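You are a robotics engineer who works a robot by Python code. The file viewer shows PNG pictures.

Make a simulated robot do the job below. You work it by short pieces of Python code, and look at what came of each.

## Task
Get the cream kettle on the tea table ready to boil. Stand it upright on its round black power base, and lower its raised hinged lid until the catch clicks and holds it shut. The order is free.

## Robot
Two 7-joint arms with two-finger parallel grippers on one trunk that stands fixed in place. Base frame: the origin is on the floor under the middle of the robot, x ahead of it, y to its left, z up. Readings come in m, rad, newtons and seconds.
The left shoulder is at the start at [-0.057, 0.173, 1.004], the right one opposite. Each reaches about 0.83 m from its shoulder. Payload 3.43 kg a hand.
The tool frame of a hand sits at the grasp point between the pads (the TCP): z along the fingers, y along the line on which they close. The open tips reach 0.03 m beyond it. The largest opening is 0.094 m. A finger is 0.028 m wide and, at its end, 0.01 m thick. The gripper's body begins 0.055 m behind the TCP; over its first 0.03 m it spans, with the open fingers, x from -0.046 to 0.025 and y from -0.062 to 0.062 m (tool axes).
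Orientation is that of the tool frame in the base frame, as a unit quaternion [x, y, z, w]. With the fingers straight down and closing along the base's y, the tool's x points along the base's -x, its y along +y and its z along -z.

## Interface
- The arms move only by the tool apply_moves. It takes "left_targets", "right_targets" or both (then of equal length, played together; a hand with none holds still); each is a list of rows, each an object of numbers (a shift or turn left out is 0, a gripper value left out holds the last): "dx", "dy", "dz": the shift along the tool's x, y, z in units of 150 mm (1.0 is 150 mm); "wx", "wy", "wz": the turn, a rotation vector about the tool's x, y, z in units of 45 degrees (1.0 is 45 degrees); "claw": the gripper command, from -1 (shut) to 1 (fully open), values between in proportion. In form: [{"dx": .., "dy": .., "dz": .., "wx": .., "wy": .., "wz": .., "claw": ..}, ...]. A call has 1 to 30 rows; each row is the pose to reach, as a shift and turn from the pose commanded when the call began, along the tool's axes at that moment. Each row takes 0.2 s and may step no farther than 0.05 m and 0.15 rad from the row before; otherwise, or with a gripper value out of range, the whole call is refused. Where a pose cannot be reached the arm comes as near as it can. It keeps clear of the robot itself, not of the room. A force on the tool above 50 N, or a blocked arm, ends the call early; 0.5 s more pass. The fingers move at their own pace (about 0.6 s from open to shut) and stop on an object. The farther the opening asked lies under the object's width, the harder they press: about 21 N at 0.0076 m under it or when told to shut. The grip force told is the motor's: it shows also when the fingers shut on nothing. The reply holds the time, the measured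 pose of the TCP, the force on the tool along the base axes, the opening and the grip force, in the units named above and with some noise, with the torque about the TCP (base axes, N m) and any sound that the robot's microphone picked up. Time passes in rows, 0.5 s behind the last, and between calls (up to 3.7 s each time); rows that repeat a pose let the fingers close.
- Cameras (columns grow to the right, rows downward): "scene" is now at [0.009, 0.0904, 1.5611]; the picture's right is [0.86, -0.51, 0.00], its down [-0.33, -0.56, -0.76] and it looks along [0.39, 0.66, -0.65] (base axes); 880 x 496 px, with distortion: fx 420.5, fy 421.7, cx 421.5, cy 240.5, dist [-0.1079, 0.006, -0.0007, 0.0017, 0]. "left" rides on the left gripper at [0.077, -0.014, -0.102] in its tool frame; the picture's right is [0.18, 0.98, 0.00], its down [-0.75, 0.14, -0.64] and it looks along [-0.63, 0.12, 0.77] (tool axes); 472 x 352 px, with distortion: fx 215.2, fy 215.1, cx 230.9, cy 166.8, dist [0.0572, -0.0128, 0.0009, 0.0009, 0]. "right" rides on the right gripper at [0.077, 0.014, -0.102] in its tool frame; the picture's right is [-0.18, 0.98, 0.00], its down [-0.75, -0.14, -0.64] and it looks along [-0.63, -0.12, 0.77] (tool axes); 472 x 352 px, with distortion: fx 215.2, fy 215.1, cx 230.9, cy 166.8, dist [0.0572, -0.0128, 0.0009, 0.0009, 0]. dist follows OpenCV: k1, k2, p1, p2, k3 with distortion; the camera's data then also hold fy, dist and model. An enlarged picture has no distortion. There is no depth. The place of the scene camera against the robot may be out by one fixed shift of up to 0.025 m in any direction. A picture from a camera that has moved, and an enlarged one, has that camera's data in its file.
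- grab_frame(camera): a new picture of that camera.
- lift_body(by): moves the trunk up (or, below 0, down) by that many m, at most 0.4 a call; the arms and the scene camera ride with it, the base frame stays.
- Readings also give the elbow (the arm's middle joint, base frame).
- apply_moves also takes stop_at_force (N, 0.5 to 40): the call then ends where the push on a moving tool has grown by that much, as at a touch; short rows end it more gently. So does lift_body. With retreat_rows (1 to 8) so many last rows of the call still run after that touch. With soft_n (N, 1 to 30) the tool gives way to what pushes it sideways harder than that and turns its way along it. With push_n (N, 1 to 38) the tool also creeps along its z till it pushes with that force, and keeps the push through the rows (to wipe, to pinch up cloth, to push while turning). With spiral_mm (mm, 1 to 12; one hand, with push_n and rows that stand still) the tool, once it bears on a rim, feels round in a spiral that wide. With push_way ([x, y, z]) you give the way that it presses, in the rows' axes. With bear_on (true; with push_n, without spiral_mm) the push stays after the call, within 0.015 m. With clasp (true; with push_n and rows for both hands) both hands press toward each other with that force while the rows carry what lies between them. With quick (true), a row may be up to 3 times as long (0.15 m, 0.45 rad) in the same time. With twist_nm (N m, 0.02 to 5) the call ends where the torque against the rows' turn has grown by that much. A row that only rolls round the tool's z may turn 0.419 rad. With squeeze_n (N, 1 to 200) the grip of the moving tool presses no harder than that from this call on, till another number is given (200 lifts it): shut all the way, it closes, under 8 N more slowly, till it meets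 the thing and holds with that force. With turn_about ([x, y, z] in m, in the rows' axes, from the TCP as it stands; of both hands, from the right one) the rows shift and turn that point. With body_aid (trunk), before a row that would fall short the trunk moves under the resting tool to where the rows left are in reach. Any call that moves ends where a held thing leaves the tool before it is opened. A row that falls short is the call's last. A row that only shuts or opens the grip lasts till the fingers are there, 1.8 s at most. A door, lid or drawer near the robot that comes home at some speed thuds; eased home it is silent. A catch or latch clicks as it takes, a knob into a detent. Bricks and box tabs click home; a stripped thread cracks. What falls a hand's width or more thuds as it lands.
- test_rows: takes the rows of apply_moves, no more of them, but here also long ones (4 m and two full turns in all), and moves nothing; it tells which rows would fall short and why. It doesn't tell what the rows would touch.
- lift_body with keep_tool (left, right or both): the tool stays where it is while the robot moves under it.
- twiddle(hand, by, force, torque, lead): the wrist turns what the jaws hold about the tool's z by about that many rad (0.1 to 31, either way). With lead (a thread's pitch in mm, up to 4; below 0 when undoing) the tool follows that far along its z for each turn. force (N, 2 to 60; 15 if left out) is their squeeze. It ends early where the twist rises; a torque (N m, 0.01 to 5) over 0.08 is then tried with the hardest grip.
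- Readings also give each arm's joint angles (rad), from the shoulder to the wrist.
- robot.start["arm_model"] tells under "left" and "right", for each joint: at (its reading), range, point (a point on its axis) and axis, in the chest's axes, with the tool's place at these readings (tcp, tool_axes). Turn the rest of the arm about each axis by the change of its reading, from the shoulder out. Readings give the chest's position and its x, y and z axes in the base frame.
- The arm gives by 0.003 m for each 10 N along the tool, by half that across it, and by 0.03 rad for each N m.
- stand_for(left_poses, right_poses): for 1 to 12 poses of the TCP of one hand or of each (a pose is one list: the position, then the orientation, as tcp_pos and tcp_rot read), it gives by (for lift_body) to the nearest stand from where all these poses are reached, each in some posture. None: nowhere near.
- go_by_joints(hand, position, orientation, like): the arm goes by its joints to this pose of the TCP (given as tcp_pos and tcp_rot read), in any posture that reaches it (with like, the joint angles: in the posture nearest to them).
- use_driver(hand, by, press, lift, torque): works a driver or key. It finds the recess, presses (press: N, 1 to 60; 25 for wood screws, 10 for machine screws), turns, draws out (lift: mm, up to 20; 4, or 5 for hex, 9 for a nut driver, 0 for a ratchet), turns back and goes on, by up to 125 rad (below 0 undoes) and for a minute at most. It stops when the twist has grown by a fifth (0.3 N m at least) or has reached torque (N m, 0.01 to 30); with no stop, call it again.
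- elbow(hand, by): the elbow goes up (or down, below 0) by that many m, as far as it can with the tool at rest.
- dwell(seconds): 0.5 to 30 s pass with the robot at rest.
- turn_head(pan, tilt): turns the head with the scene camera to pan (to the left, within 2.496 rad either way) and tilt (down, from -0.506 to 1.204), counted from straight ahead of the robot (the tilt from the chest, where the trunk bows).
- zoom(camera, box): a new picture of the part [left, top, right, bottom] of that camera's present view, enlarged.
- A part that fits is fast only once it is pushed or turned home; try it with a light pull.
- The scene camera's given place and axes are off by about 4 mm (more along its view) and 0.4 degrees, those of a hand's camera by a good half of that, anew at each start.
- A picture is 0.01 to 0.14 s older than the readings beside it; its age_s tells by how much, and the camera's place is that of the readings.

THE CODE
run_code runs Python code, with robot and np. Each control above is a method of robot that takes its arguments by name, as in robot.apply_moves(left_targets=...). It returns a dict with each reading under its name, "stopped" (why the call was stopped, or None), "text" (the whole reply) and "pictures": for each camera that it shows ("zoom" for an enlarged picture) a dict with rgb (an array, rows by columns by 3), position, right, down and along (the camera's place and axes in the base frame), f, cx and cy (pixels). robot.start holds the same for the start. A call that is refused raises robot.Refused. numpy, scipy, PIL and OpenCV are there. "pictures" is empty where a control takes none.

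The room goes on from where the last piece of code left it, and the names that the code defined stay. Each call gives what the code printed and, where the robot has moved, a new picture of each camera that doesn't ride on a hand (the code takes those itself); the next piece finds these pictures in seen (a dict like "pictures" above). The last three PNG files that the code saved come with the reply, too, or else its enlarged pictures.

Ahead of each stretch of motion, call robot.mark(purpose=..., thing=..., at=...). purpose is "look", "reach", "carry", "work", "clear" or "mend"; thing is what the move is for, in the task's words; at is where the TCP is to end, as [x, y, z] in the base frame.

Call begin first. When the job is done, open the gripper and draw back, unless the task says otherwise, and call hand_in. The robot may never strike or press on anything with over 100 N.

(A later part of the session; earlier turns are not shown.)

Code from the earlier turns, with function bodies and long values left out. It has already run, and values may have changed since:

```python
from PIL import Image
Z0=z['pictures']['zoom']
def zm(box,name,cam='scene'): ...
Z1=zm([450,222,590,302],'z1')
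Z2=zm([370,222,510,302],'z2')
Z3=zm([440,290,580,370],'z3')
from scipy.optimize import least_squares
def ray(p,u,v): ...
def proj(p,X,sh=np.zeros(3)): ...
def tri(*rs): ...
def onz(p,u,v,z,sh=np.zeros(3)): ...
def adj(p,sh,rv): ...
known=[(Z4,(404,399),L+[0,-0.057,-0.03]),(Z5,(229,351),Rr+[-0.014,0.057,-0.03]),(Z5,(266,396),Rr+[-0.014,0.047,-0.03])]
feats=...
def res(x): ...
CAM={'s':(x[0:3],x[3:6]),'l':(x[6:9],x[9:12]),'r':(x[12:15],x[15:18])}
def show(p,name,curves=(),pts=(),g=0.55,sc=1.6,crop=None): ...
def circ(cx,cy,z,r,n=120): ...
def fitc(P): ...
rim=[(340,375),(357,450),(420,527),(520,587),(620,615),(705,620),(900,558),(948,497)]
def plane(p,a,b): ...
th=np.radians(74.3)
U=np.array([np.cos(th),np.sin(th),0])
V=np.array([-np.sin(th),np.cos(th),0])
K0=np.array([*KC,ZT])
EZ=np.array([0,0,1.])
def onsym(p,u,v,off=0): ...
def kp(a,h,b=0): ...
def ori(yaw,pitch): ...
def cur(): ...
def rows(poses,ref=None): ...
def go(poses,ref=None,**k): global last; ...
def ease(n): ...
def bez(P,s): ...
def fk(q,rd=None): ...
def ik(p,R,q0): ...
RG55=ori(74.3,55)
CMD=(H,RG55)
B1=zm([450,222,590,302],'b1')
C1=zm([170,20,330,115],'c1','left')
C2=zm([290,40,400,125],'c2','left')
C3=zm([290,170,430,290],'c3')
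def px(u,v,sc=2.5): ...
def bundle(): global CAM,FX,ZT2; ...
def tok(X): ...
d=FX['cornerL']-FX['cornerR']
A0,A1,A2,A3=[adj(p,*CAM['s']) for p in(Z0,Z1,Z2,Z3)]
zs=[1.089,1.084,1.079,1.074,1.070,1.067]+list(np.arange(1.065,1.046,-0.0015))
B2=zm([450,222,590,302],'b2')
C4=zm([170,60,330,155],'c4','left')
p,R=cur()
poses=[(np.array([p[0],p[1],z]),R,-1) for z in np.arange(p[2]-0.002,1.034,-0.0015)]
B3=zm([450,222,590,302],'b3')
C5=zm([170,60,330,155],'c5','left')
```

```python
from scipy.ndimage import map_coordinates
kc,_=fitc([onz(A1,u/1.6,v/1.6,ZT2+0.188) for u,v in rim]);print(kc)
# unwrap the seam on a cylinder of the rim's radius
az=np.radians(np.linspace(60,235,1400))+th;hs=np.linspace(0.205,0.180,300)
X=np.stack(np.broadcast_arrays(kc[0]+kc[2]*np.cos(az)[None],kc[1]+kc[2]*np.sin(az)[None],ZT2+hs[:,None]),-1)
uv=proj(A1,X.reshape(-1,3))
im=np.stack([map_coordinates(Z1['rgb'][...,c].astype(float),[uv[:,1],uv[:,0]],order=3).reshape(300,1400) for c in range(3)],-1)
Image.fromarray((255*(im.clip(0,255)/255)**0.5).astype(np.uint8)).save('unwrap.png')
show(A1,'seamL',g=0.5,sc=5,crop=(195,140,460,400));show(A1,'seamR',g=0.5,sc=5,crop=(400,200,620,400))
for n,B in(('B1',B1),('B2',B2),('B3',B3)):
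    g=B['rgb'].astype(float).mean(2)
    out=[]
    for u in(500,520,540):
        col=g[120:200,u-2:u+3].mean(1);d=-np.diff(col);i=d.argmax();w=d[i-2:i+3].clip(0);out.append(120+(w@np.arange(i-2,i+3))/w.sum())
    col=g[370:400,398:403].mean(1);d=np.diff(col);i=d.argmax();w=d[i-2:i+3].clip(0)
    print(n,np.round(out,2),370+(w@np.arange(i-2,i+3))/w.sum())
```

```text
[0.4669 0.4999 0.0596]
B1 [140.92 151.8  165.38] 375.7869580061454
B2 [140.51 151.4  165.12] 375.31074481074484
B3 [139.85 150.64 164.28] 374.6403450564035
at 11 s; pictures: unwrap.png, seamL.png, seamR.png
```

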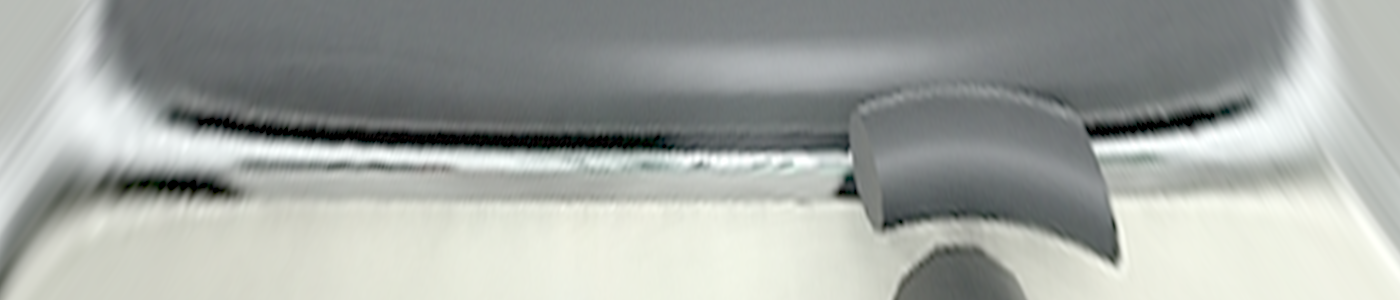

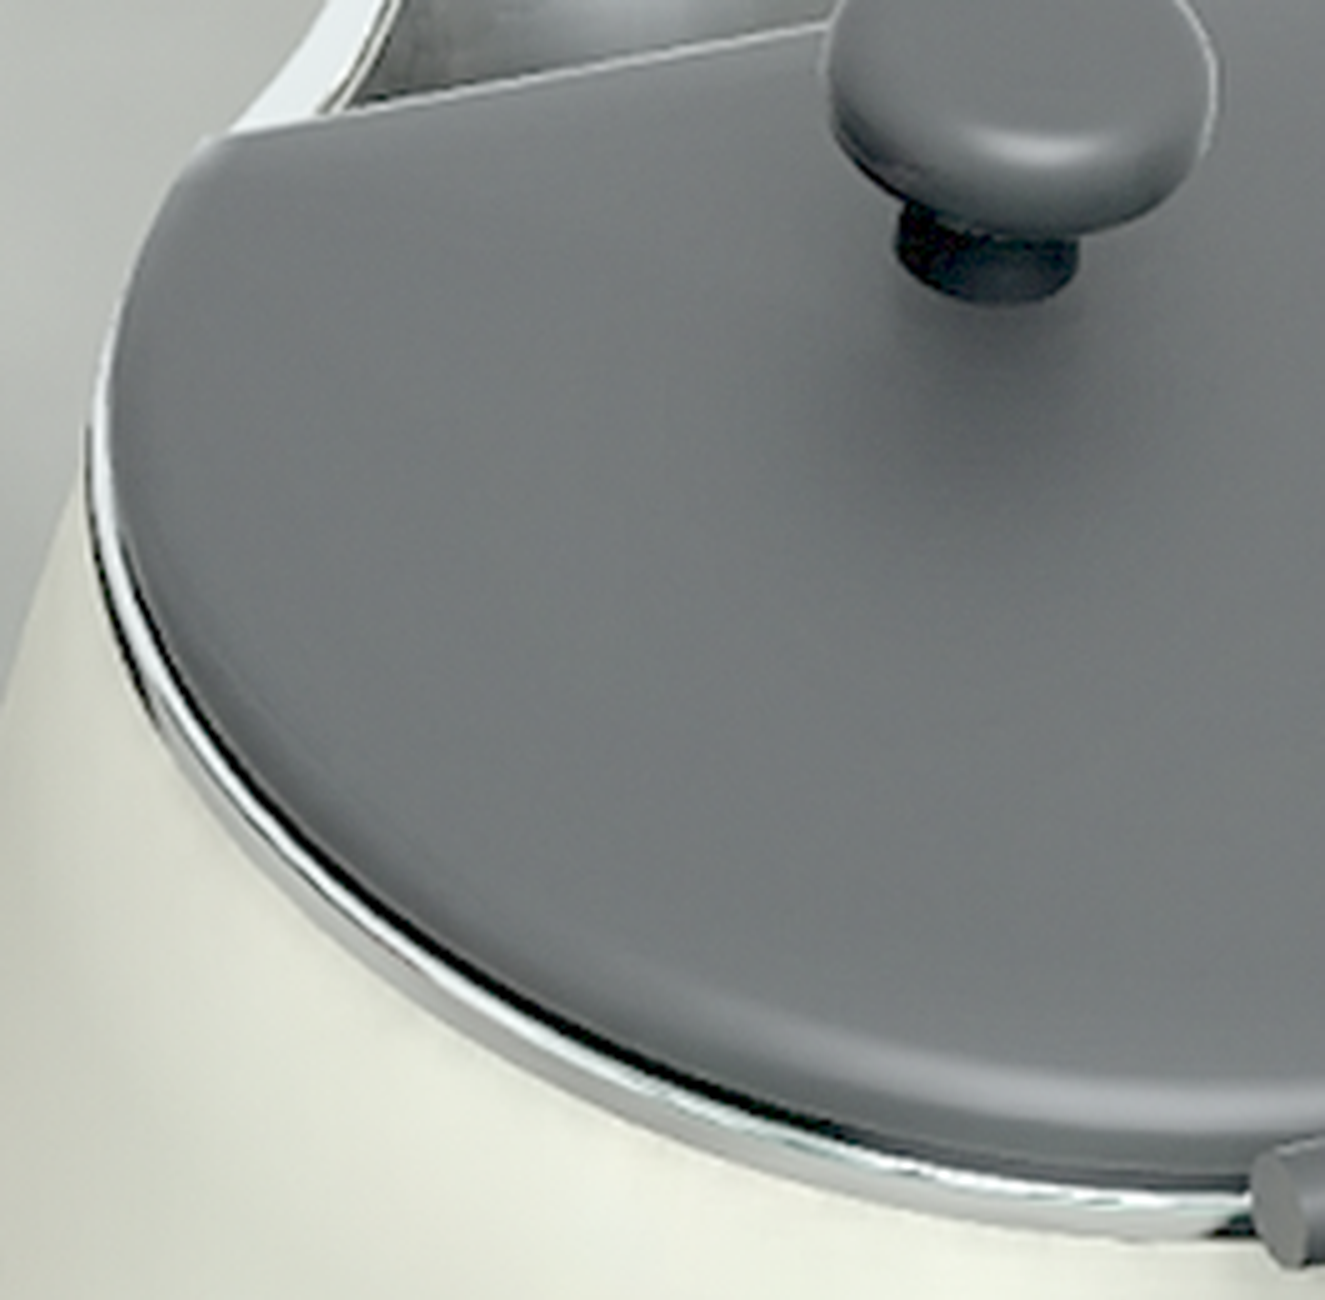

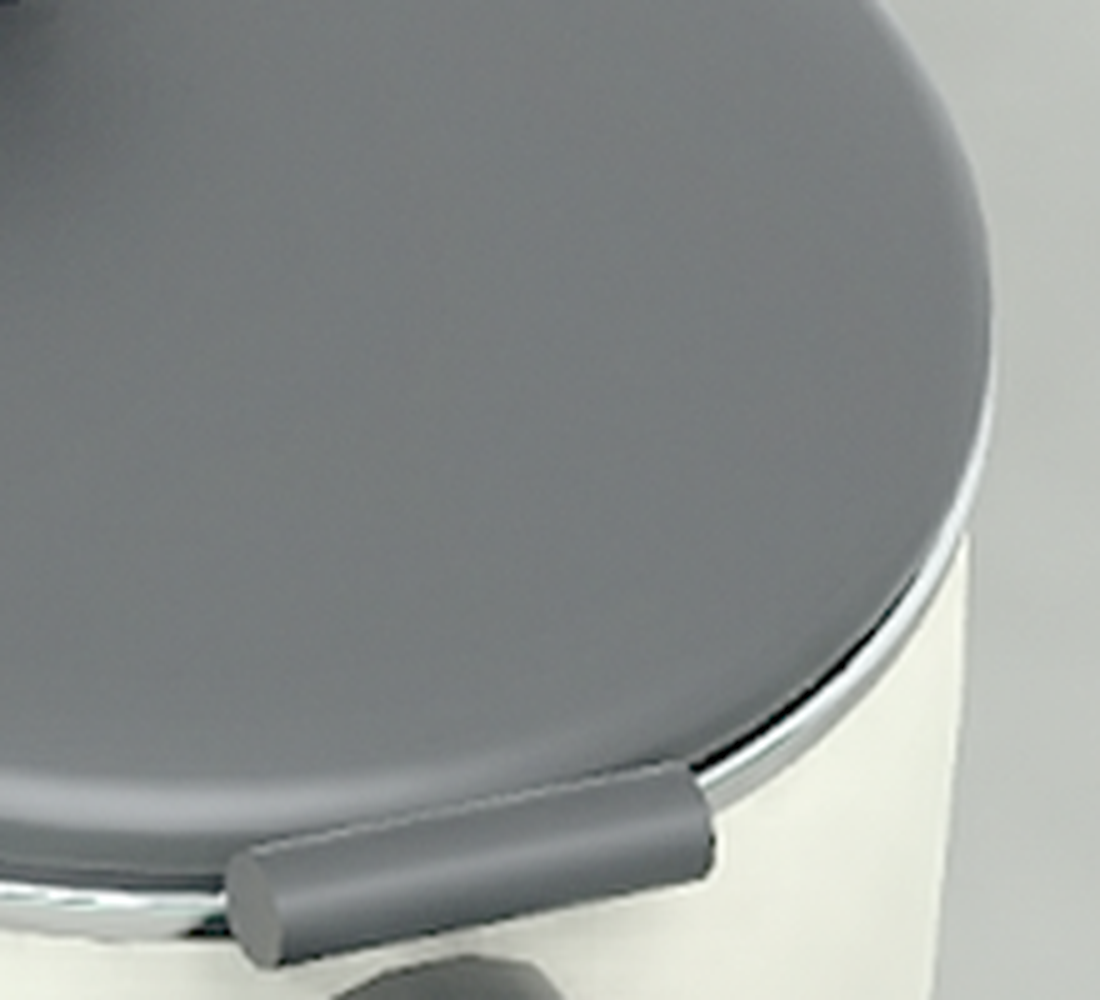

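```python
p,R=cur()
kn,e=tri(ray(C5,*px(361,378,2)),ray(C1,*px(480,457)));print('knob',kn,e,'tool',R.inv().apply(kn-p))
o,d=ray(C5,*px(361,378,2));X=o+d*((FX['knob']-o)@U)/(d@U);dv=(X-p)@V;print(X,dv,(X-p)@U)
dv=float(np.clip(dv,-0.003,0.003))
PK=p+dv*V-0.0125*EZ
robot.mark(purpose='reach',thing="knob of the kettle's lid",at=[float(a) for a in PK])
r=go([(p,R,-0.1),(p+dv*V-0.005*EZ,R,-0.1),(PK+0.002*EZ,R,-0.1),(PK,R,-0.1),(PK,R,-1)],squeeze_n=10)
B4=zm([450,222,590,302],'b4');C6=zm([170,60,330,155],'c6','left');show(C6,'c6',g=0.6,sc=2)
```

```text
knob [0.4714 0.519  1.0211] [np.float64(0.0006438669523626787), np.float64(0.000643866952362651)] tool [ 0.0085 -0.0017  0.0398]
[0.4702 0.509  1.0266] -0.003591854208351548 0.006148614797837268
clock: 13.7
left_tcp_pos: [0.4679, 0.5032, 1.0458]
left_tcp_rot: [-0.576, 0.76, 0.183, 0.239]
left_ft_force: [-0.6, 0.8, 0.2]
left_wrist_torque: [-0.01, -0.03, 0.01]
left_finger_gap: 0.0233
left_finger_force: 9.9
left_joint angles: [0.63, 0.553, 0.757, 0.997, -1.307, 1.375, 1.304]
left_elbow: [0.141, 0.3502, 1.1902]
right_tcp_pos: [0.296, 0.0148, 1.1867]
right_tcp_rot: [-0.001, 1.0, 0.0, 0.0]
right_ft_force: [0.4, 0.3, 0.2]
right_wrist_torque: [-0.01, 0.02, -0.04]
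right_finger_gap: 0.0941
right_finger_force: 0.1
right_joint angles: [-0.929, 0.356, -0.143, 1.159, -0.304, 1.772, 0.726]
right_elbow: [0.0763, -0.1694, 1.2992]
left joints allow a turn about the tool's z of: [4.189, -1.745]
trunk travel left (down, up): [-0.281, 0.055]
chest position: [-0.0878, -0.0008, 1.0078]
chest axes: [[0.9898, 0.0, -0.1423], [0.0, 1.0, -0.0001], [0.1423, 0.0001, 0.9898]]
head pan, tilt: [1.04, 0.703]
b4 6.12 times; it has an f, cx and cy of its own {'f': 2572.6, 'cx': -172.6, 'cy': 114.3} (497, 880, 3)
c6 2.98 times; it has an f, cx and cy of its own {'f': 640.5, 'cx': 180.6, 'cy': 349.8} (351, 472, 3)
at 14 s; pictures: scene, b4.png, c6.png
```

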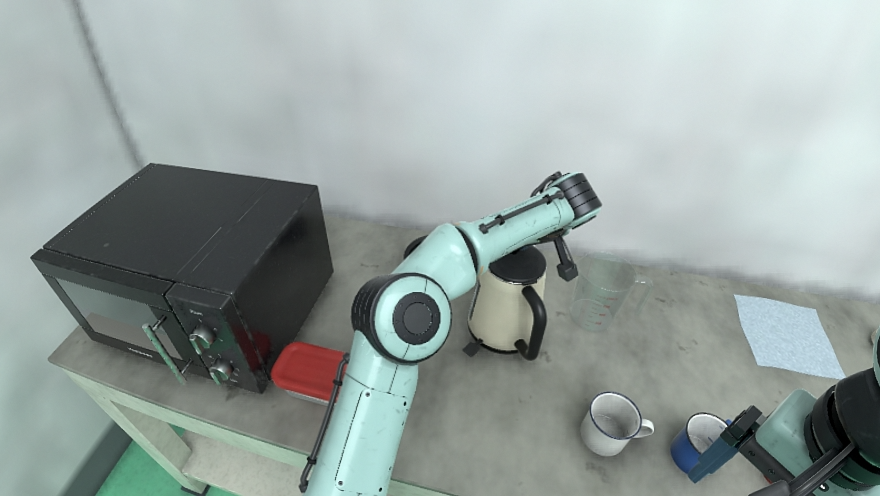

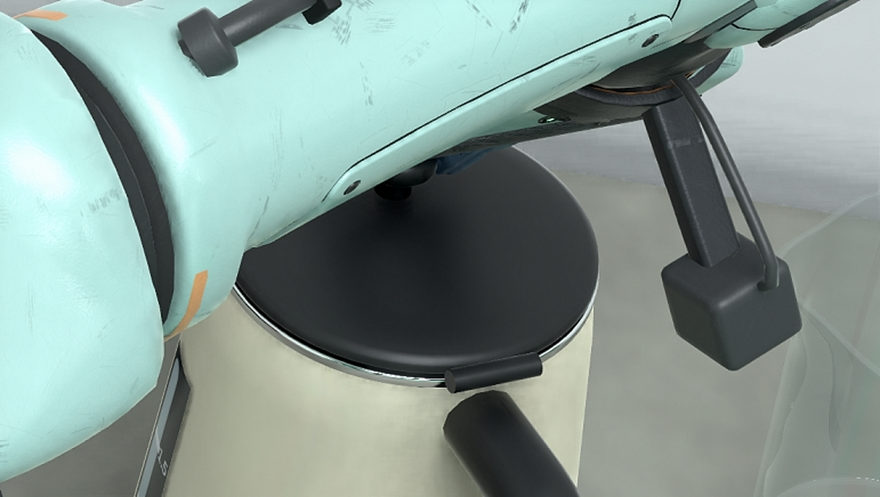

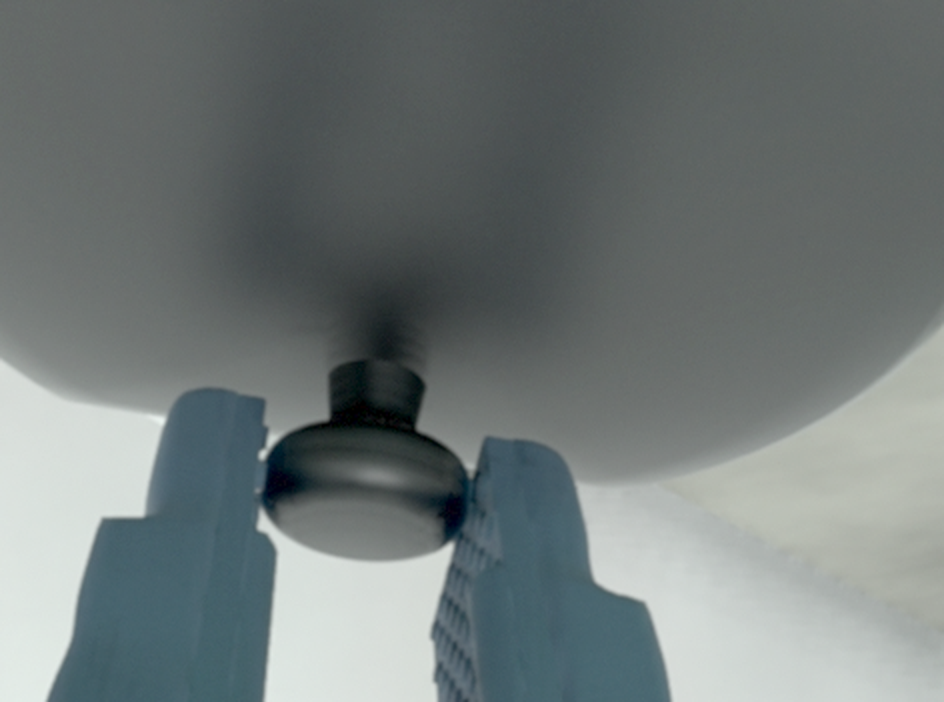

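```python
p,R=cur()
robot.mark(purpose='work',thing="kettle lid's catch (light pull)",at=[float(a) for a in p+0.002*EZ])
r=go([(p+0.001*EZ,R),(p+0.002*EZ,R),(p+0.002*EZ,R),(p+0.002*EZ,R)])
B5=zm([450,222,590,302],'b5');C7=zm([170,60,330,155],'c7','left');show(C7,'c7',g=0.6,sc=2)
def lidpx(B):
    g=B['rgb'].astype(float).mean(2);out=[]
    for u in(535,545,555):
        col=g[150:210,u-2:u+3].mean(1);d=-np.diff(col);i=d.argmax();w=d[i-2:i+3].clip(0);out.append(150+(w@np.arange(i-2,i+3))/w.sum())
    col=g[370:400,398:403].mean(1);d=np.diff(col);i=d.argmax();w=d[i-2:i+3].clip(0)
    return np.round(out,2),370+(w@np.arange(i-2,i+3))/w.sum()
for B in(Z1,B3,B4,B5):print(lidpx(B))
for i in range(4):print(robot.grab_frame(camera='left').get('left_ft_force'))
```

```text
clock: 14.6
left_tcp_pos: [0.4683, 0.5029, 1.0467]
left_tcp_rot: [-0.576, 0.76, 0.183, 0.238]
left_ft_force: [-2.4, 0.2, -0.9]
left_mean force: [-2.84, 0.41, -0.85]
left_wrist_torque: [0.05, 0.05, -0.03]
left_finger_gap: 0.0233
left_finger_force: 9.7
left_joint angles: [0.627, 0.555, 0.756, 0.993, -1.306, 1.379, 1.302]
left_elbow: [0.1401, 0.3492, 1.191]
right_tcp_pos: [0.2959, 0.0148, 1.1868]
right_tcp_rot: [-0.001, 1.0, 0.0, 0.0]
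right_ft_force: [0.7, -0.6, 0.2]
right_mean force: [0.14, -0.01, -0.48]
right_wrist_torque: [0.0, -0.02, -0.02]
right_finger_gap: 0.0941
right_finger_force: 0.1
right_joint angles: [-0.929, 0.356, -0.143, 1.159, -0.304, 1.772, 0.726]
right_elbow: [0.0763, -0.1694, 1.2992]
left joints allow a turn about the tool's z of: [4.189, -1.745]
trunk travel left (down, up): [-0.281, 0.055]
chest position: [-0.088, -0.0008, 1.0078]
chest axes: [[0.9898, 0.0, -0.1422], [0.0, 1.0, -0.0001], [0.1422, 0.0001, 0.9898]]
head pan, tilt: [1.04, 0.703]
b5 6.12 times; it has an f, cx and cy of its own {'f': 2572.6, 'cx': -172.6, 'cy': 114.3} (497, 880, 3)
c7 2.98 times; it has an f, cx and cy of its own {'f': 640.5, 'cx': 180.6, 'cy': 349.8} (351, 472, 3)
(array([161.56, 169.59, 178.15]), np.float64(375.51358180669615))
(array([160.49, 168.36, 177.63]), np.float64(374.6403450564035))
(array([160.84, 168.76, 177.79]), np.float64(374.72758860319664))
(array([159.02, 166.91, 175.92]), np.float64(374.6407444333666))
None
None
None
None
at 15 s; pictures: scene, b5.png, c7.png
```

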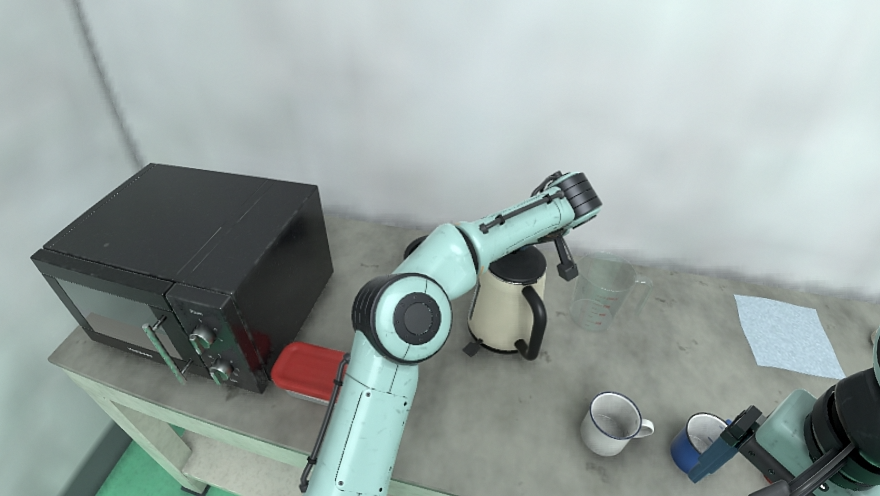

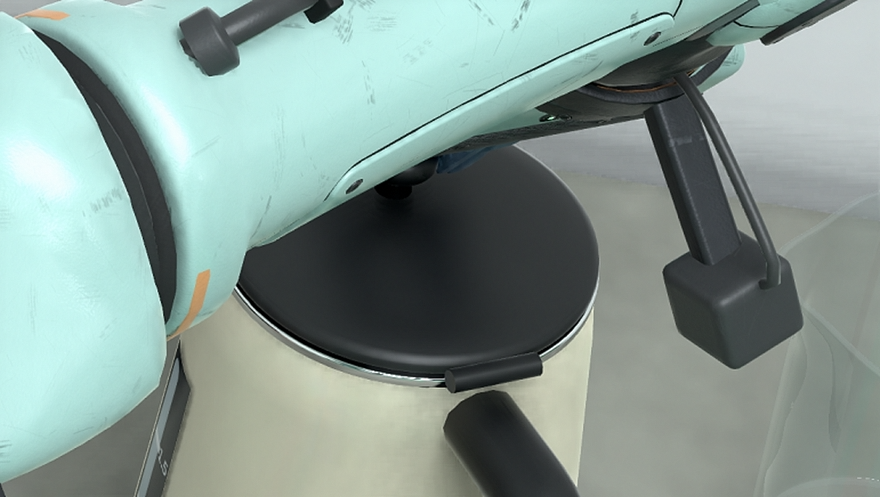

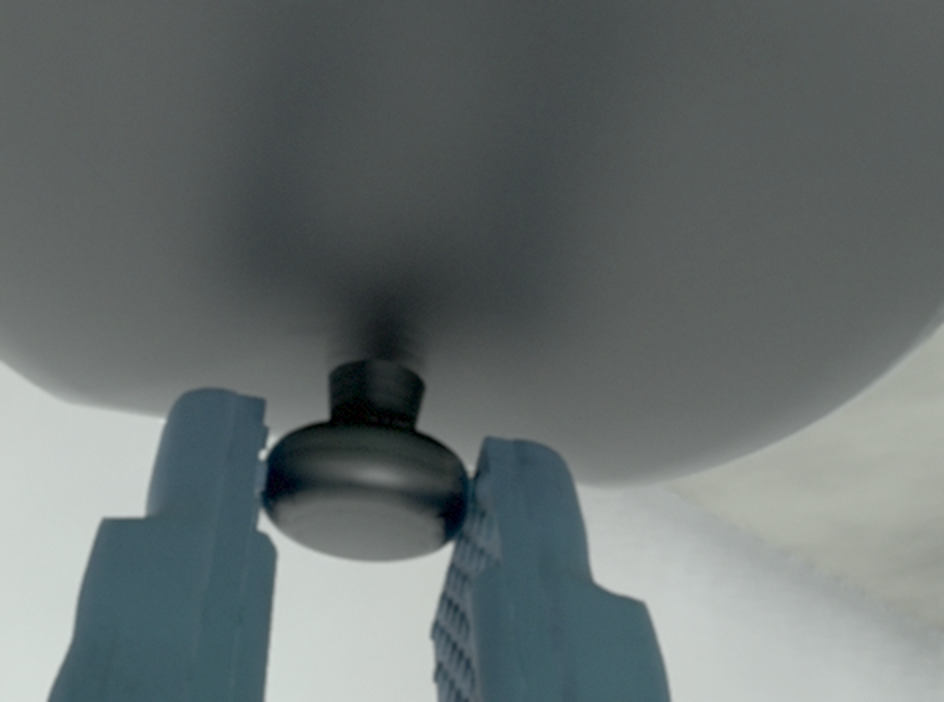

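```python
p,R=cur();way=EZ-0.3*U
robot.mark(purpose='work',thing="kettle lid's catch (light pull)",at=[float(a) for a in p+0.006*way])
r=go([(p+d*way,R) for d in np.arange(0.001,0.0061,0.001)],stop_at_force=2.5)
B6=zm([450,222,590,302],'b6');print(lidpx(B6))
```

```text
clock: 16.3
left_tcp_pos: [0.4681, 0.5014, 1.0516]
left_tcp_rot: [-0.576, 0.761, 0.183, 0.236]
left_ft_force: [-2.9, -0.3, -0.8]
left_wrist_torque: [0.01, 0.05, 0.02]
left_finger_gap: 0.0233
left_finger_force: 10.3
left_joint angles: [0.616, 0.552, 0.754, 0.979, -1.302, 1.395, 1.292]
left_elbow: [0.1394, 0.3489, 1.1926]
right_tcp_pos: [0.2959, 0.0147, 1.1867]
right_tcp_rot: [-0.001, 1.0, 0.0, 0.0]
right_ft_force: [0.2, 0.2, -0.2]
right_wrist_torque: [-0.05, 0.01, -0.02]
right_finger_gap: 0.0941
right_finger_force: 0.0
right_joint angles: [-0.929, 0.356, -0.143, 1.159, -0.304, 1.772, 0.726]
right_elbow: [0.0763, -0.1694, 1.2992]
left joints allow a turn about the tool's z of: [4.189, -1.745]
trunk travel left (down, up): [-0.281, 0.055]
chest position: [-0.0879, -0.0009, 1.0078]
chest axes: [[0.9898, 0.0, -0.1422], [0.0, 1.0, 0.0], [0.1422, 0.0, 0.9898]]
head pan, tilt: [1.04, 0.703]
b6 6.12 times; it has an f, cx and cy of its own {'f': 2572.6, 'cx': -172.6, 'cy': 114.3} (497, 880, 3)
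Traceback (most recent call last):
  File "code20", line 4, in <module>
    B6=zm([450,222,590,302],'b6');print(lidpx(B6))
                                        ~~~~~^^^^
  File "code19", line 8, in lidpx
    col=g[150:210,u-2:u+3].mean(1);d=-np.diff(col);i=d.argmax();w=d[i-2:i+3].clip(0);out.append(150+(w@np.arange(i-2,i+3))/w.sum())
                                                                                                     ~^~~~~~~~~~~~~~~~~~~
ValueError: matmul: Input operand 1 has a mismatch in its core dimension 0, with gufunc signature (n?,k),(k,m?)->(n?,m?) (size 5 is different from 0)
at 16 s; pictures: scene, b6.png
```

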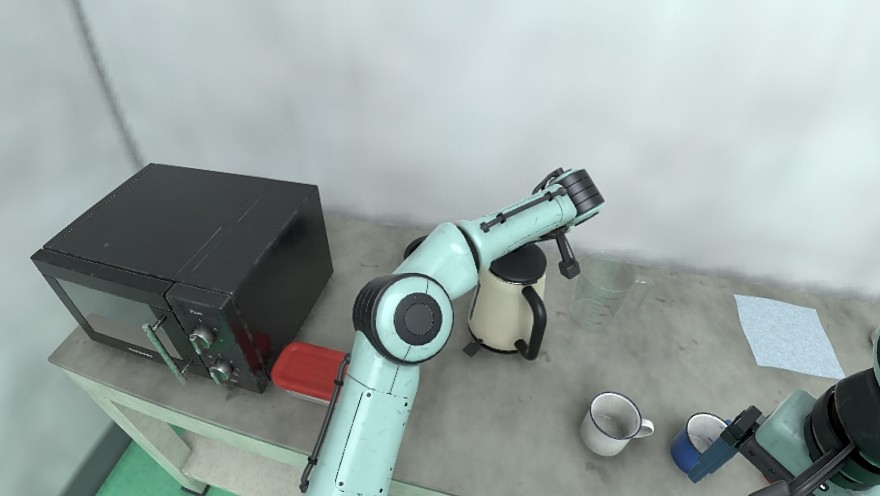

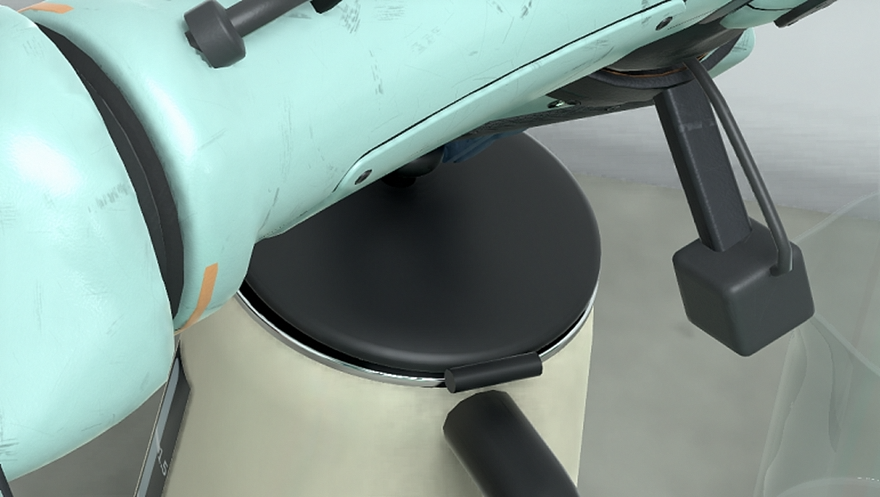

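```python
P0=np.array([0.4672,0.5033,1.0458]);arm=np.array([0.074,0.022])
def lidp(deg):
    t=np.radians(deg);a=arm[0]*np.cos(t)-arm[1]*np.sin(t)-arm[0];h=arm[0]*np.sin(t)+arm[1]*np.cos(t)-arm[1];return P0+a*U+h*EZ
p,R=cur()
robot.mark(purpose='work',thing="kettle's hinged lid",at=[float(a) for a in lidp(35)])
r=go([(lidp(4.5+30.5*s),R) for s in ease(7)]);CMD=(lidp(35),R)
B7=zm([450,212,590,302],'b7');C8=zm([130,20,370,200],'c8','left');show(C8,'c8',g=0.6,sc=2)
```

```text
clock: 18.0
left_tcp_pos: [0.461, 0.4781, 1.0843]
left_tcp_rot: [-0.575, 0.761, 0.182, 0.239]
left_ft_force: [1.4, -0.5, -0.9]
left_wrist_torque: [0.06, -0.04, -0.01]
left_finger_gap: 0.0233
left_finger_force: 10.1
left_joint angles: [0.579, 0.49, 0.759, 0.998, -1.278, 1.45, 1.297]
left_elbow: [0.133, 0.3367, 1.2075]
right_tcp_pos: [0.2965, 0.0147, 1.1865]
right_tcp_rot: [-0.001, 1.0, 0.0, 0.0]
right_ft_force: [0.7, 0.8, -0.7]
right_wrist_torque: [0.02, -0.04, -0.01]
right_finger_gap: 0.0941
right_finger_force: 0.0
right_joint angles: [-0.929, 0.356, -0.143, 1.159, -0.304, 1.772, 0.726]
right_elbow: [0.0763, -0.1694, 1.2992]
left joints allow a turn about the tool's z of: [4.189, -1.745]
trunk travel left (down, up): [-0.281, 0.055]
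chest position: [-0.0874, -0.0009, 1.0079]
chest axes: [[0.9898, 0.0, -0.1427], [0.0, 1.0, 0.0], [0.1427, 0.0, 0.9898]]
head pan, tilt: [1.04, 0.703]
b7 5.44 times; it has an f, cx and cy of its own {'f': 2286.0, 'cx': -104.4, 'cy': 157.0} (497, 880, 3)
c8 1.98 times; it has an f, cx and cy of its own {'f': 426.7, 'cx': 200.0, 'cy': 285.0} (351, 472, 3)
at 18 s; pictures: scene, b7.png, c8.png
```

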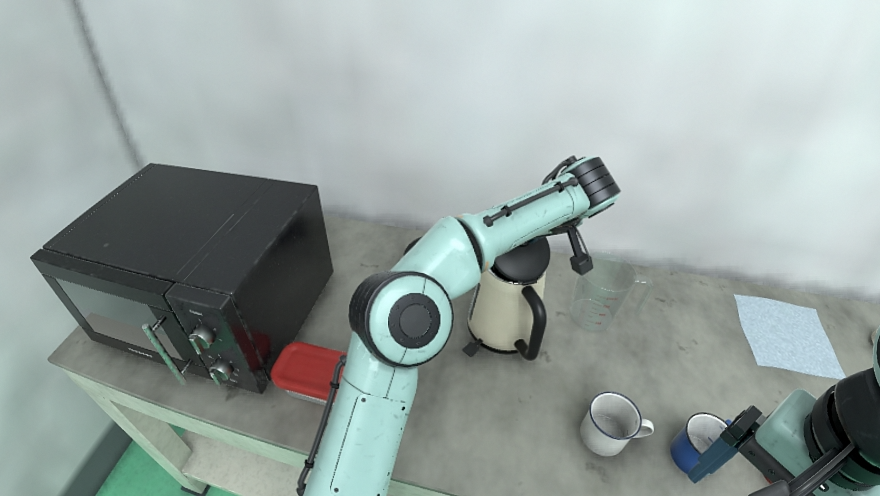

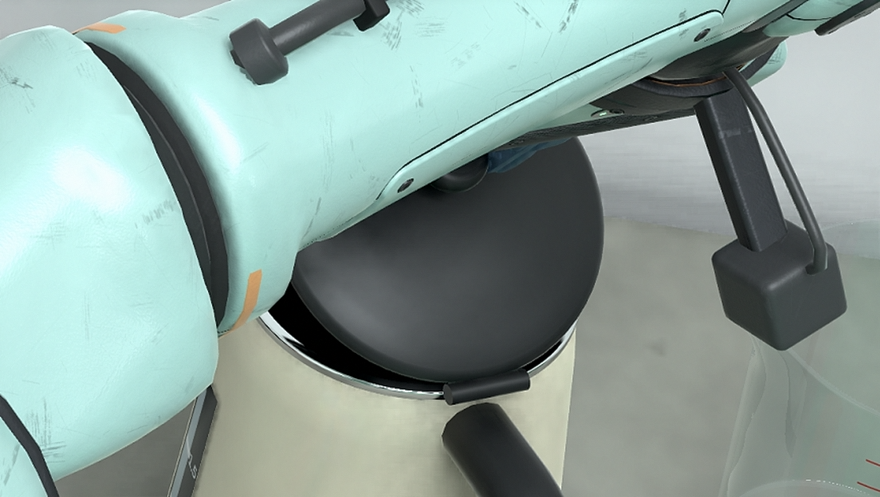

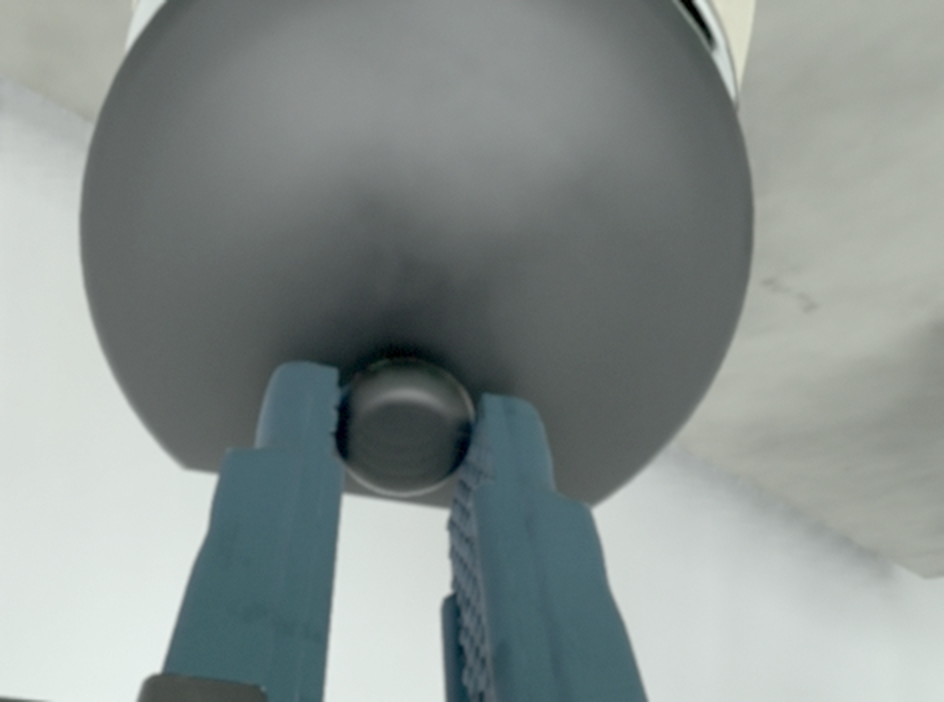

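```python
R=CMD[1];E=lidp(0)+np.array([0.0004,0,0])
poses=[(lidp(d),R) for d in(33,28,21,14,8,4,1.5)]+[(E-d*EZ,R) for d in(0,0.002,0.004,0.005)]
robot.mark(purpose='work',thing="kettle's hinged lid",at=[float(a) for a in E])
r=go(poses,ref=CMD);CMD=poses[-1]
B8=zm([450,222,590,302],'b8');print(lidpx(B8))
```

```text
clock: 20.4
left_tcp_pos: [0.468, 0.5043, 1.0465]
left_tcp_rot: [-0.576, 0.759, 0.184, 0.242]
left_ft_force: [0.8, 0.4, 6.8]
left_wrist_torque: [0.07, 0.02, 0.02]
left_finger_gap: 0.0233
left_finger_force: 10.1
left_joint angles: [0.616, 0.545, 0.723, 1.004, -1.29, 1.36, 1.307]
left_elbow: [0.1401, 0.3495, 1.1928]
right_tcp_pos: [0.296, 0.0144, 1.1867]
right_tcp_rot: [-0.001, 1.0, 0.0, 0.0]
right_ft_force: [0.5, 0.2, 0.1]
right_wrist_torque: [-0.03, 0.02, 0.01]
right_finger_gap: 0.0941
right_finger_force: 0.0
right_joint angles: [-0.929, 0.354, -0.143, 1.159, -0.304, 1.772, 0.726]
right_elbow: [0.0763, -0.1694, 1.2992]
left joints allow a turn about the tool's z of: [4.189, -1.745]
trunk travel left (down, up): [-0.281, 0.055]
chest position: [-0.0879, -0.0012, 1.0079]
chest axes: [[0.9898, 0.0, -0.1421], [0.0, 1.0, 0.0003], [0.1421, -0.0003, 0.9898]]
head pan, tilt: [1.04, 0.703]
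heard: click
b8 6.12 times; it has an f, cx and cy of its own {'f': 2572.6, 'cx': -172.6, 'cy': 114.3} (497, 880, 3)
(array([161.55, 169.59, 178.28]), np.float64(374.6427860696517))
at 20 s; pictures: scene, b8.png
```

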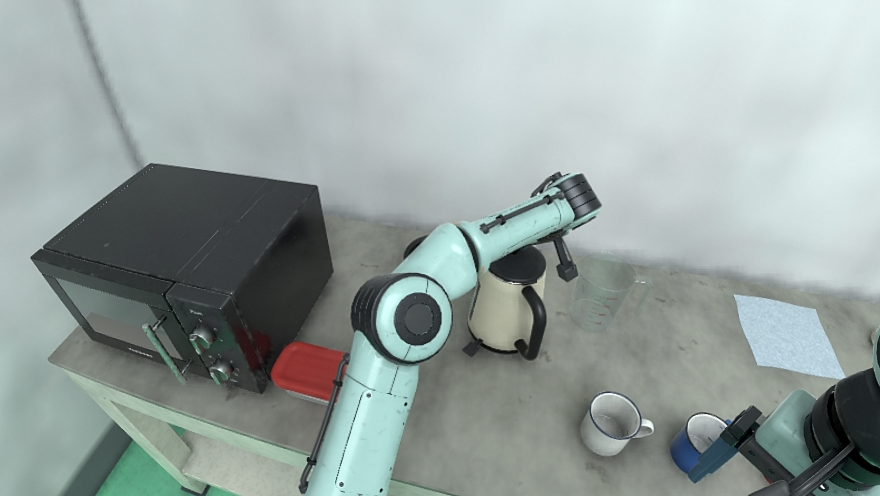

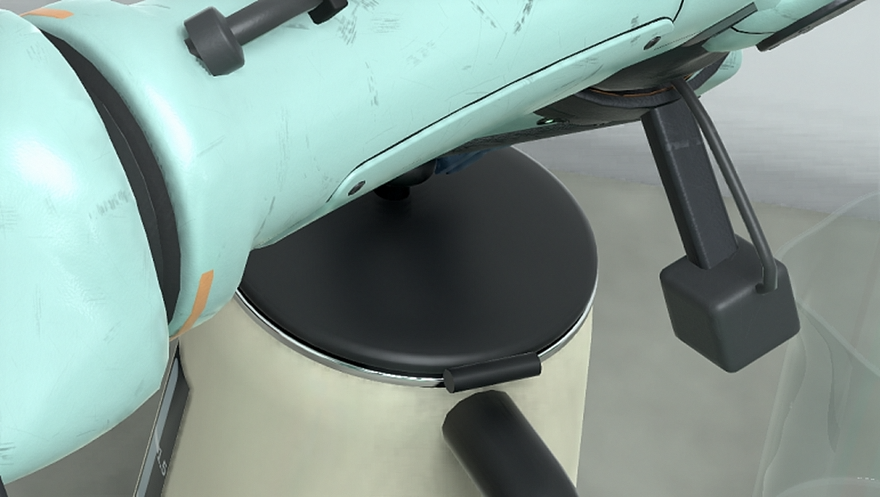

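```python
poses=[(E+d*EZ,R) for d in(-0.001,0.0015,0.003,0.003,0.003)]
robot.mark(purpose='work',thing="kettle lid's catch (light pull)",at=[float(a) for a in E+0.002*EZ])
r=go(poses,ref=CMD);CMD=poses[-1]
B9=zm([450,222,590,302],'b9');print(lidpx(B9))
```

```text
clock: 21.4
left_tcp_pos: [0.4668, 0.503, 1.0483]
left_tcp_rot: [-0.576, 0.761, 0.183, 0.238]
left_ft_force: [-1.4, -1.9, -1.9]
left_mean force: [-1.17, -2.19, -1.59]
left_wrist_torque: [-0.11, 0.02, -0.01]
left_finger_gap: 0.0233
left_finger_force: 10.9
left_joint angles: [0.609, 0.546, 0.723, 0.986, -1.279, 1.374, 1.29]
left_elbow: [0.1409, 0.3481, 1.1912]
right_tcp_pos: [0.2962, 0.0145, 1.1867]
right_tcp_rot: [-0.001, 1.0, 0.0, 0.0]
right_ft_force: [-0.2, -0.3, 0.1]
right_mean force: [-0.2, -0.29, 0.27]
right_wrist_torque: [0.01, 0.0, 0.01]
right_finger_gap: 0.0941
right_finger_force: 0.1
right_joint angles: [-0.929, 0.356, -0.143, 1.157, -0.304, 1.772, 0.726]
right_elbow: [0.0763, -0.1694, 1.2992]
left joints allow a turn about the tool's z of: [4.189, -1.745]
trunk travel left (down, up): [-0.281, 0.055]
chest position: [-0.0878, -0.001, 1.0078]
chest axes: [[0.9898, 0.0, -0.1424], [0.0, 1.0, 0.0002], [0.1424, -0.0002, 0.9898]]
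head pan, tilt: [1.04, 0.703]
b9 6.12 times; it has an f, cx and cy of its own {'f': 2572.6, 'cx': -172.6, 'cy': 114.3} (497, 880, 3)
(array([151.68, 159.76, 168.87]), np.float64(374.4848112918073))
at 21 s; pictures: scene, b9.png
```

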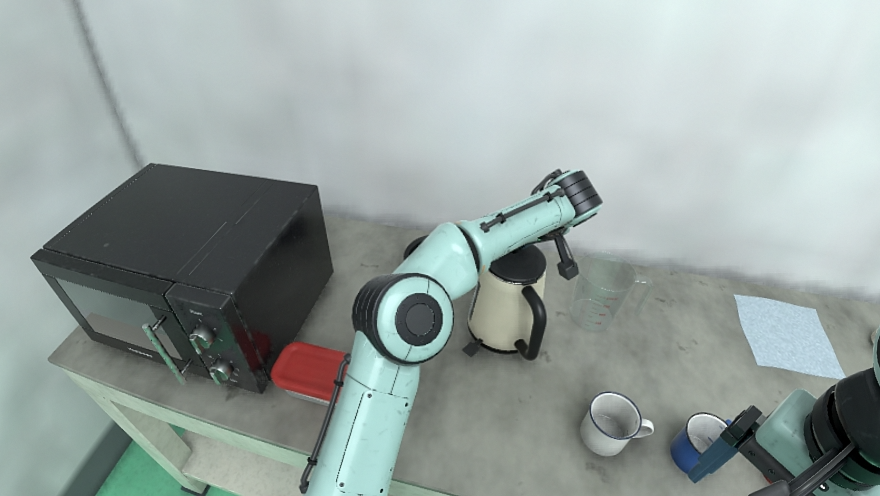

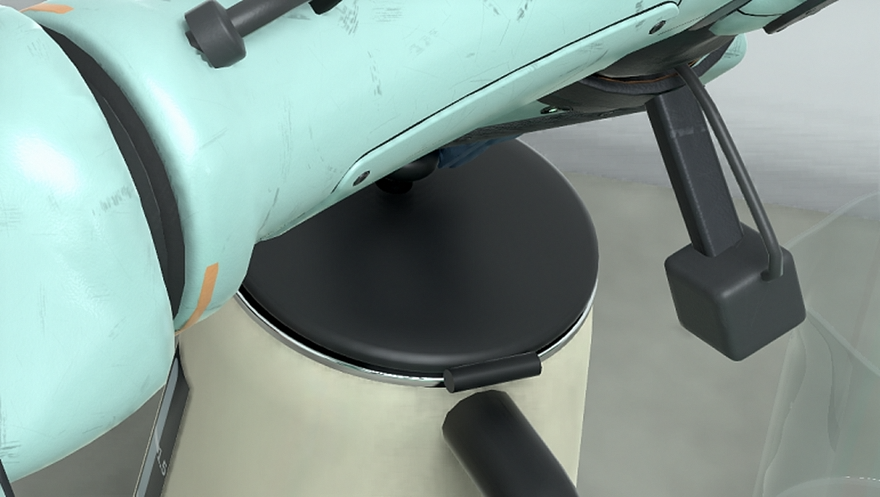

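```python
E2=E-0.0005*U
poses=[(lidp(d)-0.0005*U,R) for d in(7,15,24,30,30,24,16,9,4,1)]+[(E2-d*EZ,R) for d in(0.002,0.005,0.008,0.010)]
robot.mark(purpose='mend',thing="kettle's hinged lid",at=[float(a) for a in E2])
r=go(poses,ref=CMD);CMD=poses[-1]
B10=zm([450,222,590,302],'b10');print(lidpx(B10));C9=zm([170,60,330,155],'c9','left');show(C9,'c9',g=0.6,sc=2)
```

```text
clock: 24.6
left_tcp_pos: [0.4674, 0.5033, 1.044]
left_tcp_rot: [-0.575, 0.758, 0.184, 0.246]
left_ft_force: [1.5, 1.6, 13.5]
left_wrist_torque: [0.13, -0.03, 0.01]
left_finger_gap: 0.0239
left_finger_force: 10.7
left_joint angles: [0.63, 0.543, 0.74, 1.023, -1.306, 1.353, 1.323]
left_elbow: [0.1409, 0.3505, 1.1933]
right_tcp_pos: [0.2968, 0.0146, 1.1873]
right_tcp_rot: [-0.001, 1.0, 0.0, 0.0]
right_ft_force: [0.0, -0.5, -0.8]
right_wrist_torque: [0.0, 0.0, -0.02]
right_finger_gap: 0.0941
right_finger_force: 0.0
right_joint angles: [-0.929, 0.356, -0.143, 1.159, -0.304, 1.772, 0.726]
right_elbow: [0.0763, -0.1694, 1.2992]
left joints allow a turn about the tool's z of: [4.363, -1.571]
trunk travel left (down, up): [-0.281, 0.055]
chest position: [-0.088, -0.0007, 1.0088]
chest axes: [[0.9899, 0.0001, -0.142], [0.0, 1.0, 0.0006], [0.142, -0.0006, 0.9899]]
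head pan, tilt: [1.04, 0.703]
heard: click
b10 6.12 times; it has an f, cx and cy of its own {'f': 2572.6, 'cx': -172.6, 'cy': 114.3} (497, 880, 3)
(array([160.89, 168.79, 177.9 ]), np.float64(373.87943897344076))
c9 2.98 times; it has an f, cx and cy of its own {'f': 640.5, 'cx': 180.6, 'cy': 349.8} (351, 472, 3)
at 25 s; pictures: scene, b10.png, c9.png
```

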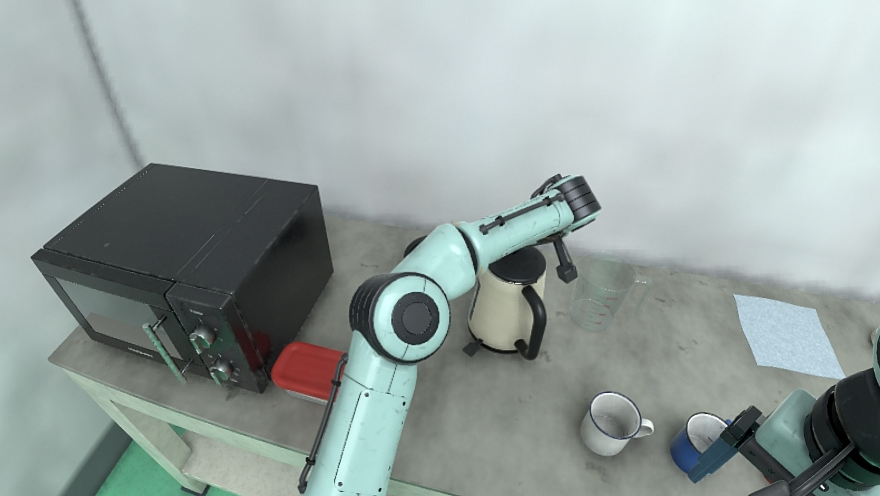

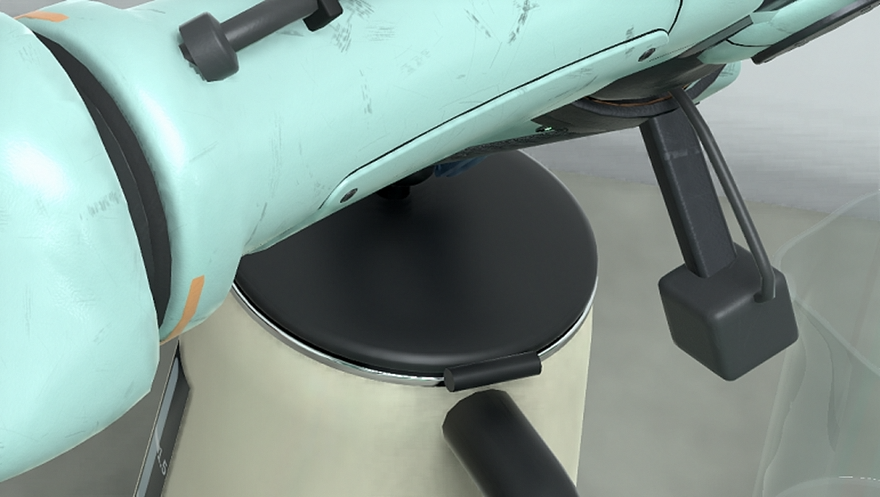

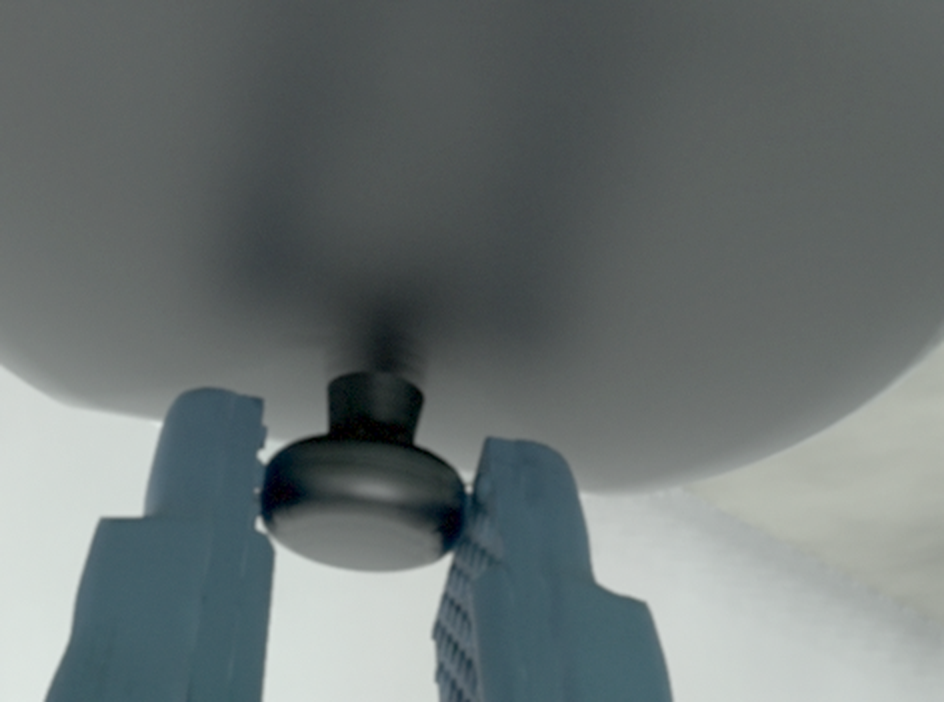

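```python
o,d=ray(C9,*px(364,503,2));dep=0.024*640.5/102.5;kn=o+d*dep/(d@C9['along']);print('knob',kn)
ZT=0.806;KC=np.array([0.4663,0.4995]);K0=np.array([*KC,ZT])
robot.mark(purpose='clear',thing="kettle's hinged lid",at=[float(a) for a in E2-0.002*EZ])
Pa=E2-0.004*EZ
r=go([(Pa,R,-1),(Pa,R,0.2)],ref=CMD[:2],squeeze_n=200);CMD=(Pa,R)
assert r['left_finger_gap']>0.045
PRE=kp(-0.124,0.195)
robot.mark(purpose='reach',thing="kettle's handle",at=[float(a) for a in PRE])
poses=[(bez([Pa,kp(-0.02,0.275),kp(-0.125,0.265),PRE],s),RG55,0.2) for s in ease(9)]
r=go(poses,ref=CMD);CMD=poses[-1][:2]
PL=robot.grab_frame(camera='left')['pictures']['left']
hc=np.array([kp(a,h) for a,h in[(-0.061,0.17),(-0.10,0.17),(-0.116,0.165),(-0.123,0.152),(-0.127,0.07),(-0.12,0.05),(-0.1,0.038),(-0.076,0.035)]])
show(PL,'pl',[circ(*KC,ZT+0.188,0.0595),hc],[kp(0.011,0.222)],g=0.7,sc=2.5)
C10=zm([130,0,350,170],'c10','left');show(C10,'c10',[circ(*KC,ZT+0.188,0.0595),hc],g=0.6,sc=2.5)
B11=zm([450,222,590,302],'b11')
```

```text
knob [0.4719 0.5197 1.0231]
clock: 25.7
left_tcp_pos: [0.4689, 0.5019, 1.0422]
left_tcp_rot: [-0.576, 0.761, 0.18, 0.237]
left_ft_force: [0.7, 0.0, 1.0]
left_wrist_torque: [0.0, -0.01, -0.03]
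left_finger_gap: 0.0562
left_finger_force: 0.0
left_joint angles: [0.625, 0.552, 0.74, 1.0, -1.292, 1.367, 1.306]
left_elbow: [0.1413, 0.3506, 1.1904]
right_tcp_pos: [0.297, 0.015, 1.187]
right_tcp_rot: [-0.001, 1.0, 0.0, 0.0]
right_ft_force: [-1.4, 0.9, 0.9]
right_wrist_torque: [0.04, 0.01, -0.03]
right_finger_gap: 0.0941
right_finger_force: 0.0
right_joint angles: [-0.929, 0.356, -0.143, 1.155, -0.304, 1.773, 0.726]
right_elbow: [0.0776, -0.166, 1.2997]
left joints allow a turn about the tool's z of: [4.189, -1.745]
trunk travel left (down, up): [-0.281, 0.055]
chest position: [-0.0869, -0.0007, 1.0083]
chest axes: [[0.9898, 0.0, -0.1427], [0.0, 1.0, -0.0001], [0.1427, 0.0001, 0.9898]]
head pan, tilt: [1.04, 0.703]
clock: 27.9
left_tcp_pos: [0.4338, 0.3806, 1.0015]
left_tcp_rot: [-0.576, 0.759, 0.183, 0.242]
left_ft_force: [0.6, -0.3, -0.4]
left_wrist_torque: [-0.01, -0.01, -0.03]
left_finger_gap: 0.0562
left_finger_force: 0.1
left_joint angles: [0.59, 0.401, 0.773, 1.536, -1.309, 1.339, 1.765]
left_elbow: [0.1139, 0.33, 1.2281]
right_tcp_pos: [0.2969, 0.0149, 1.187]
right_tcp_rot: [-0.001, 1.0, 0.0, 0.0]
right_ft_force: [-0.4, -0.2, 0.2]
right_wrist_torque: [0.02, 0.0, -0.01]
right_finger_gap: 0.0941
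right_finger_force: 0.1
right_joint angles: [-0.929, 0.354, -0.143, 1.162, -0.304, 1.77, 0.728]
right_elbow: [0.0806, -0.1656, 1.3005]
left joints allow a turn about the tool's z of: [4.712, -1.222]
trunk travel left (down, up): [-0.281, 0.055]
chest position: [-0.0878, 0.0002, 1.0093]
chest axes: [[0.9899, 0.0, -0.142], [0.0, 1.0, 0.0], [0.142, 0.0, 0.9899]]
head pan, tilt: [1.04, 0.703]
c10 2.12 times; it has an f, cx and cy of its own {'f': 455.5, 'cx': 217.7, 'cy': 343.9} (351, 472, 3)
b11 6.12 times; it has an f, cx and cy of its own {'f': 2572.6, 'cx': -172.6, 'cy': 114.3} (497, 880, 3)
at 28 s; pictures: scene, pl.png, c10.png, b11.png
```

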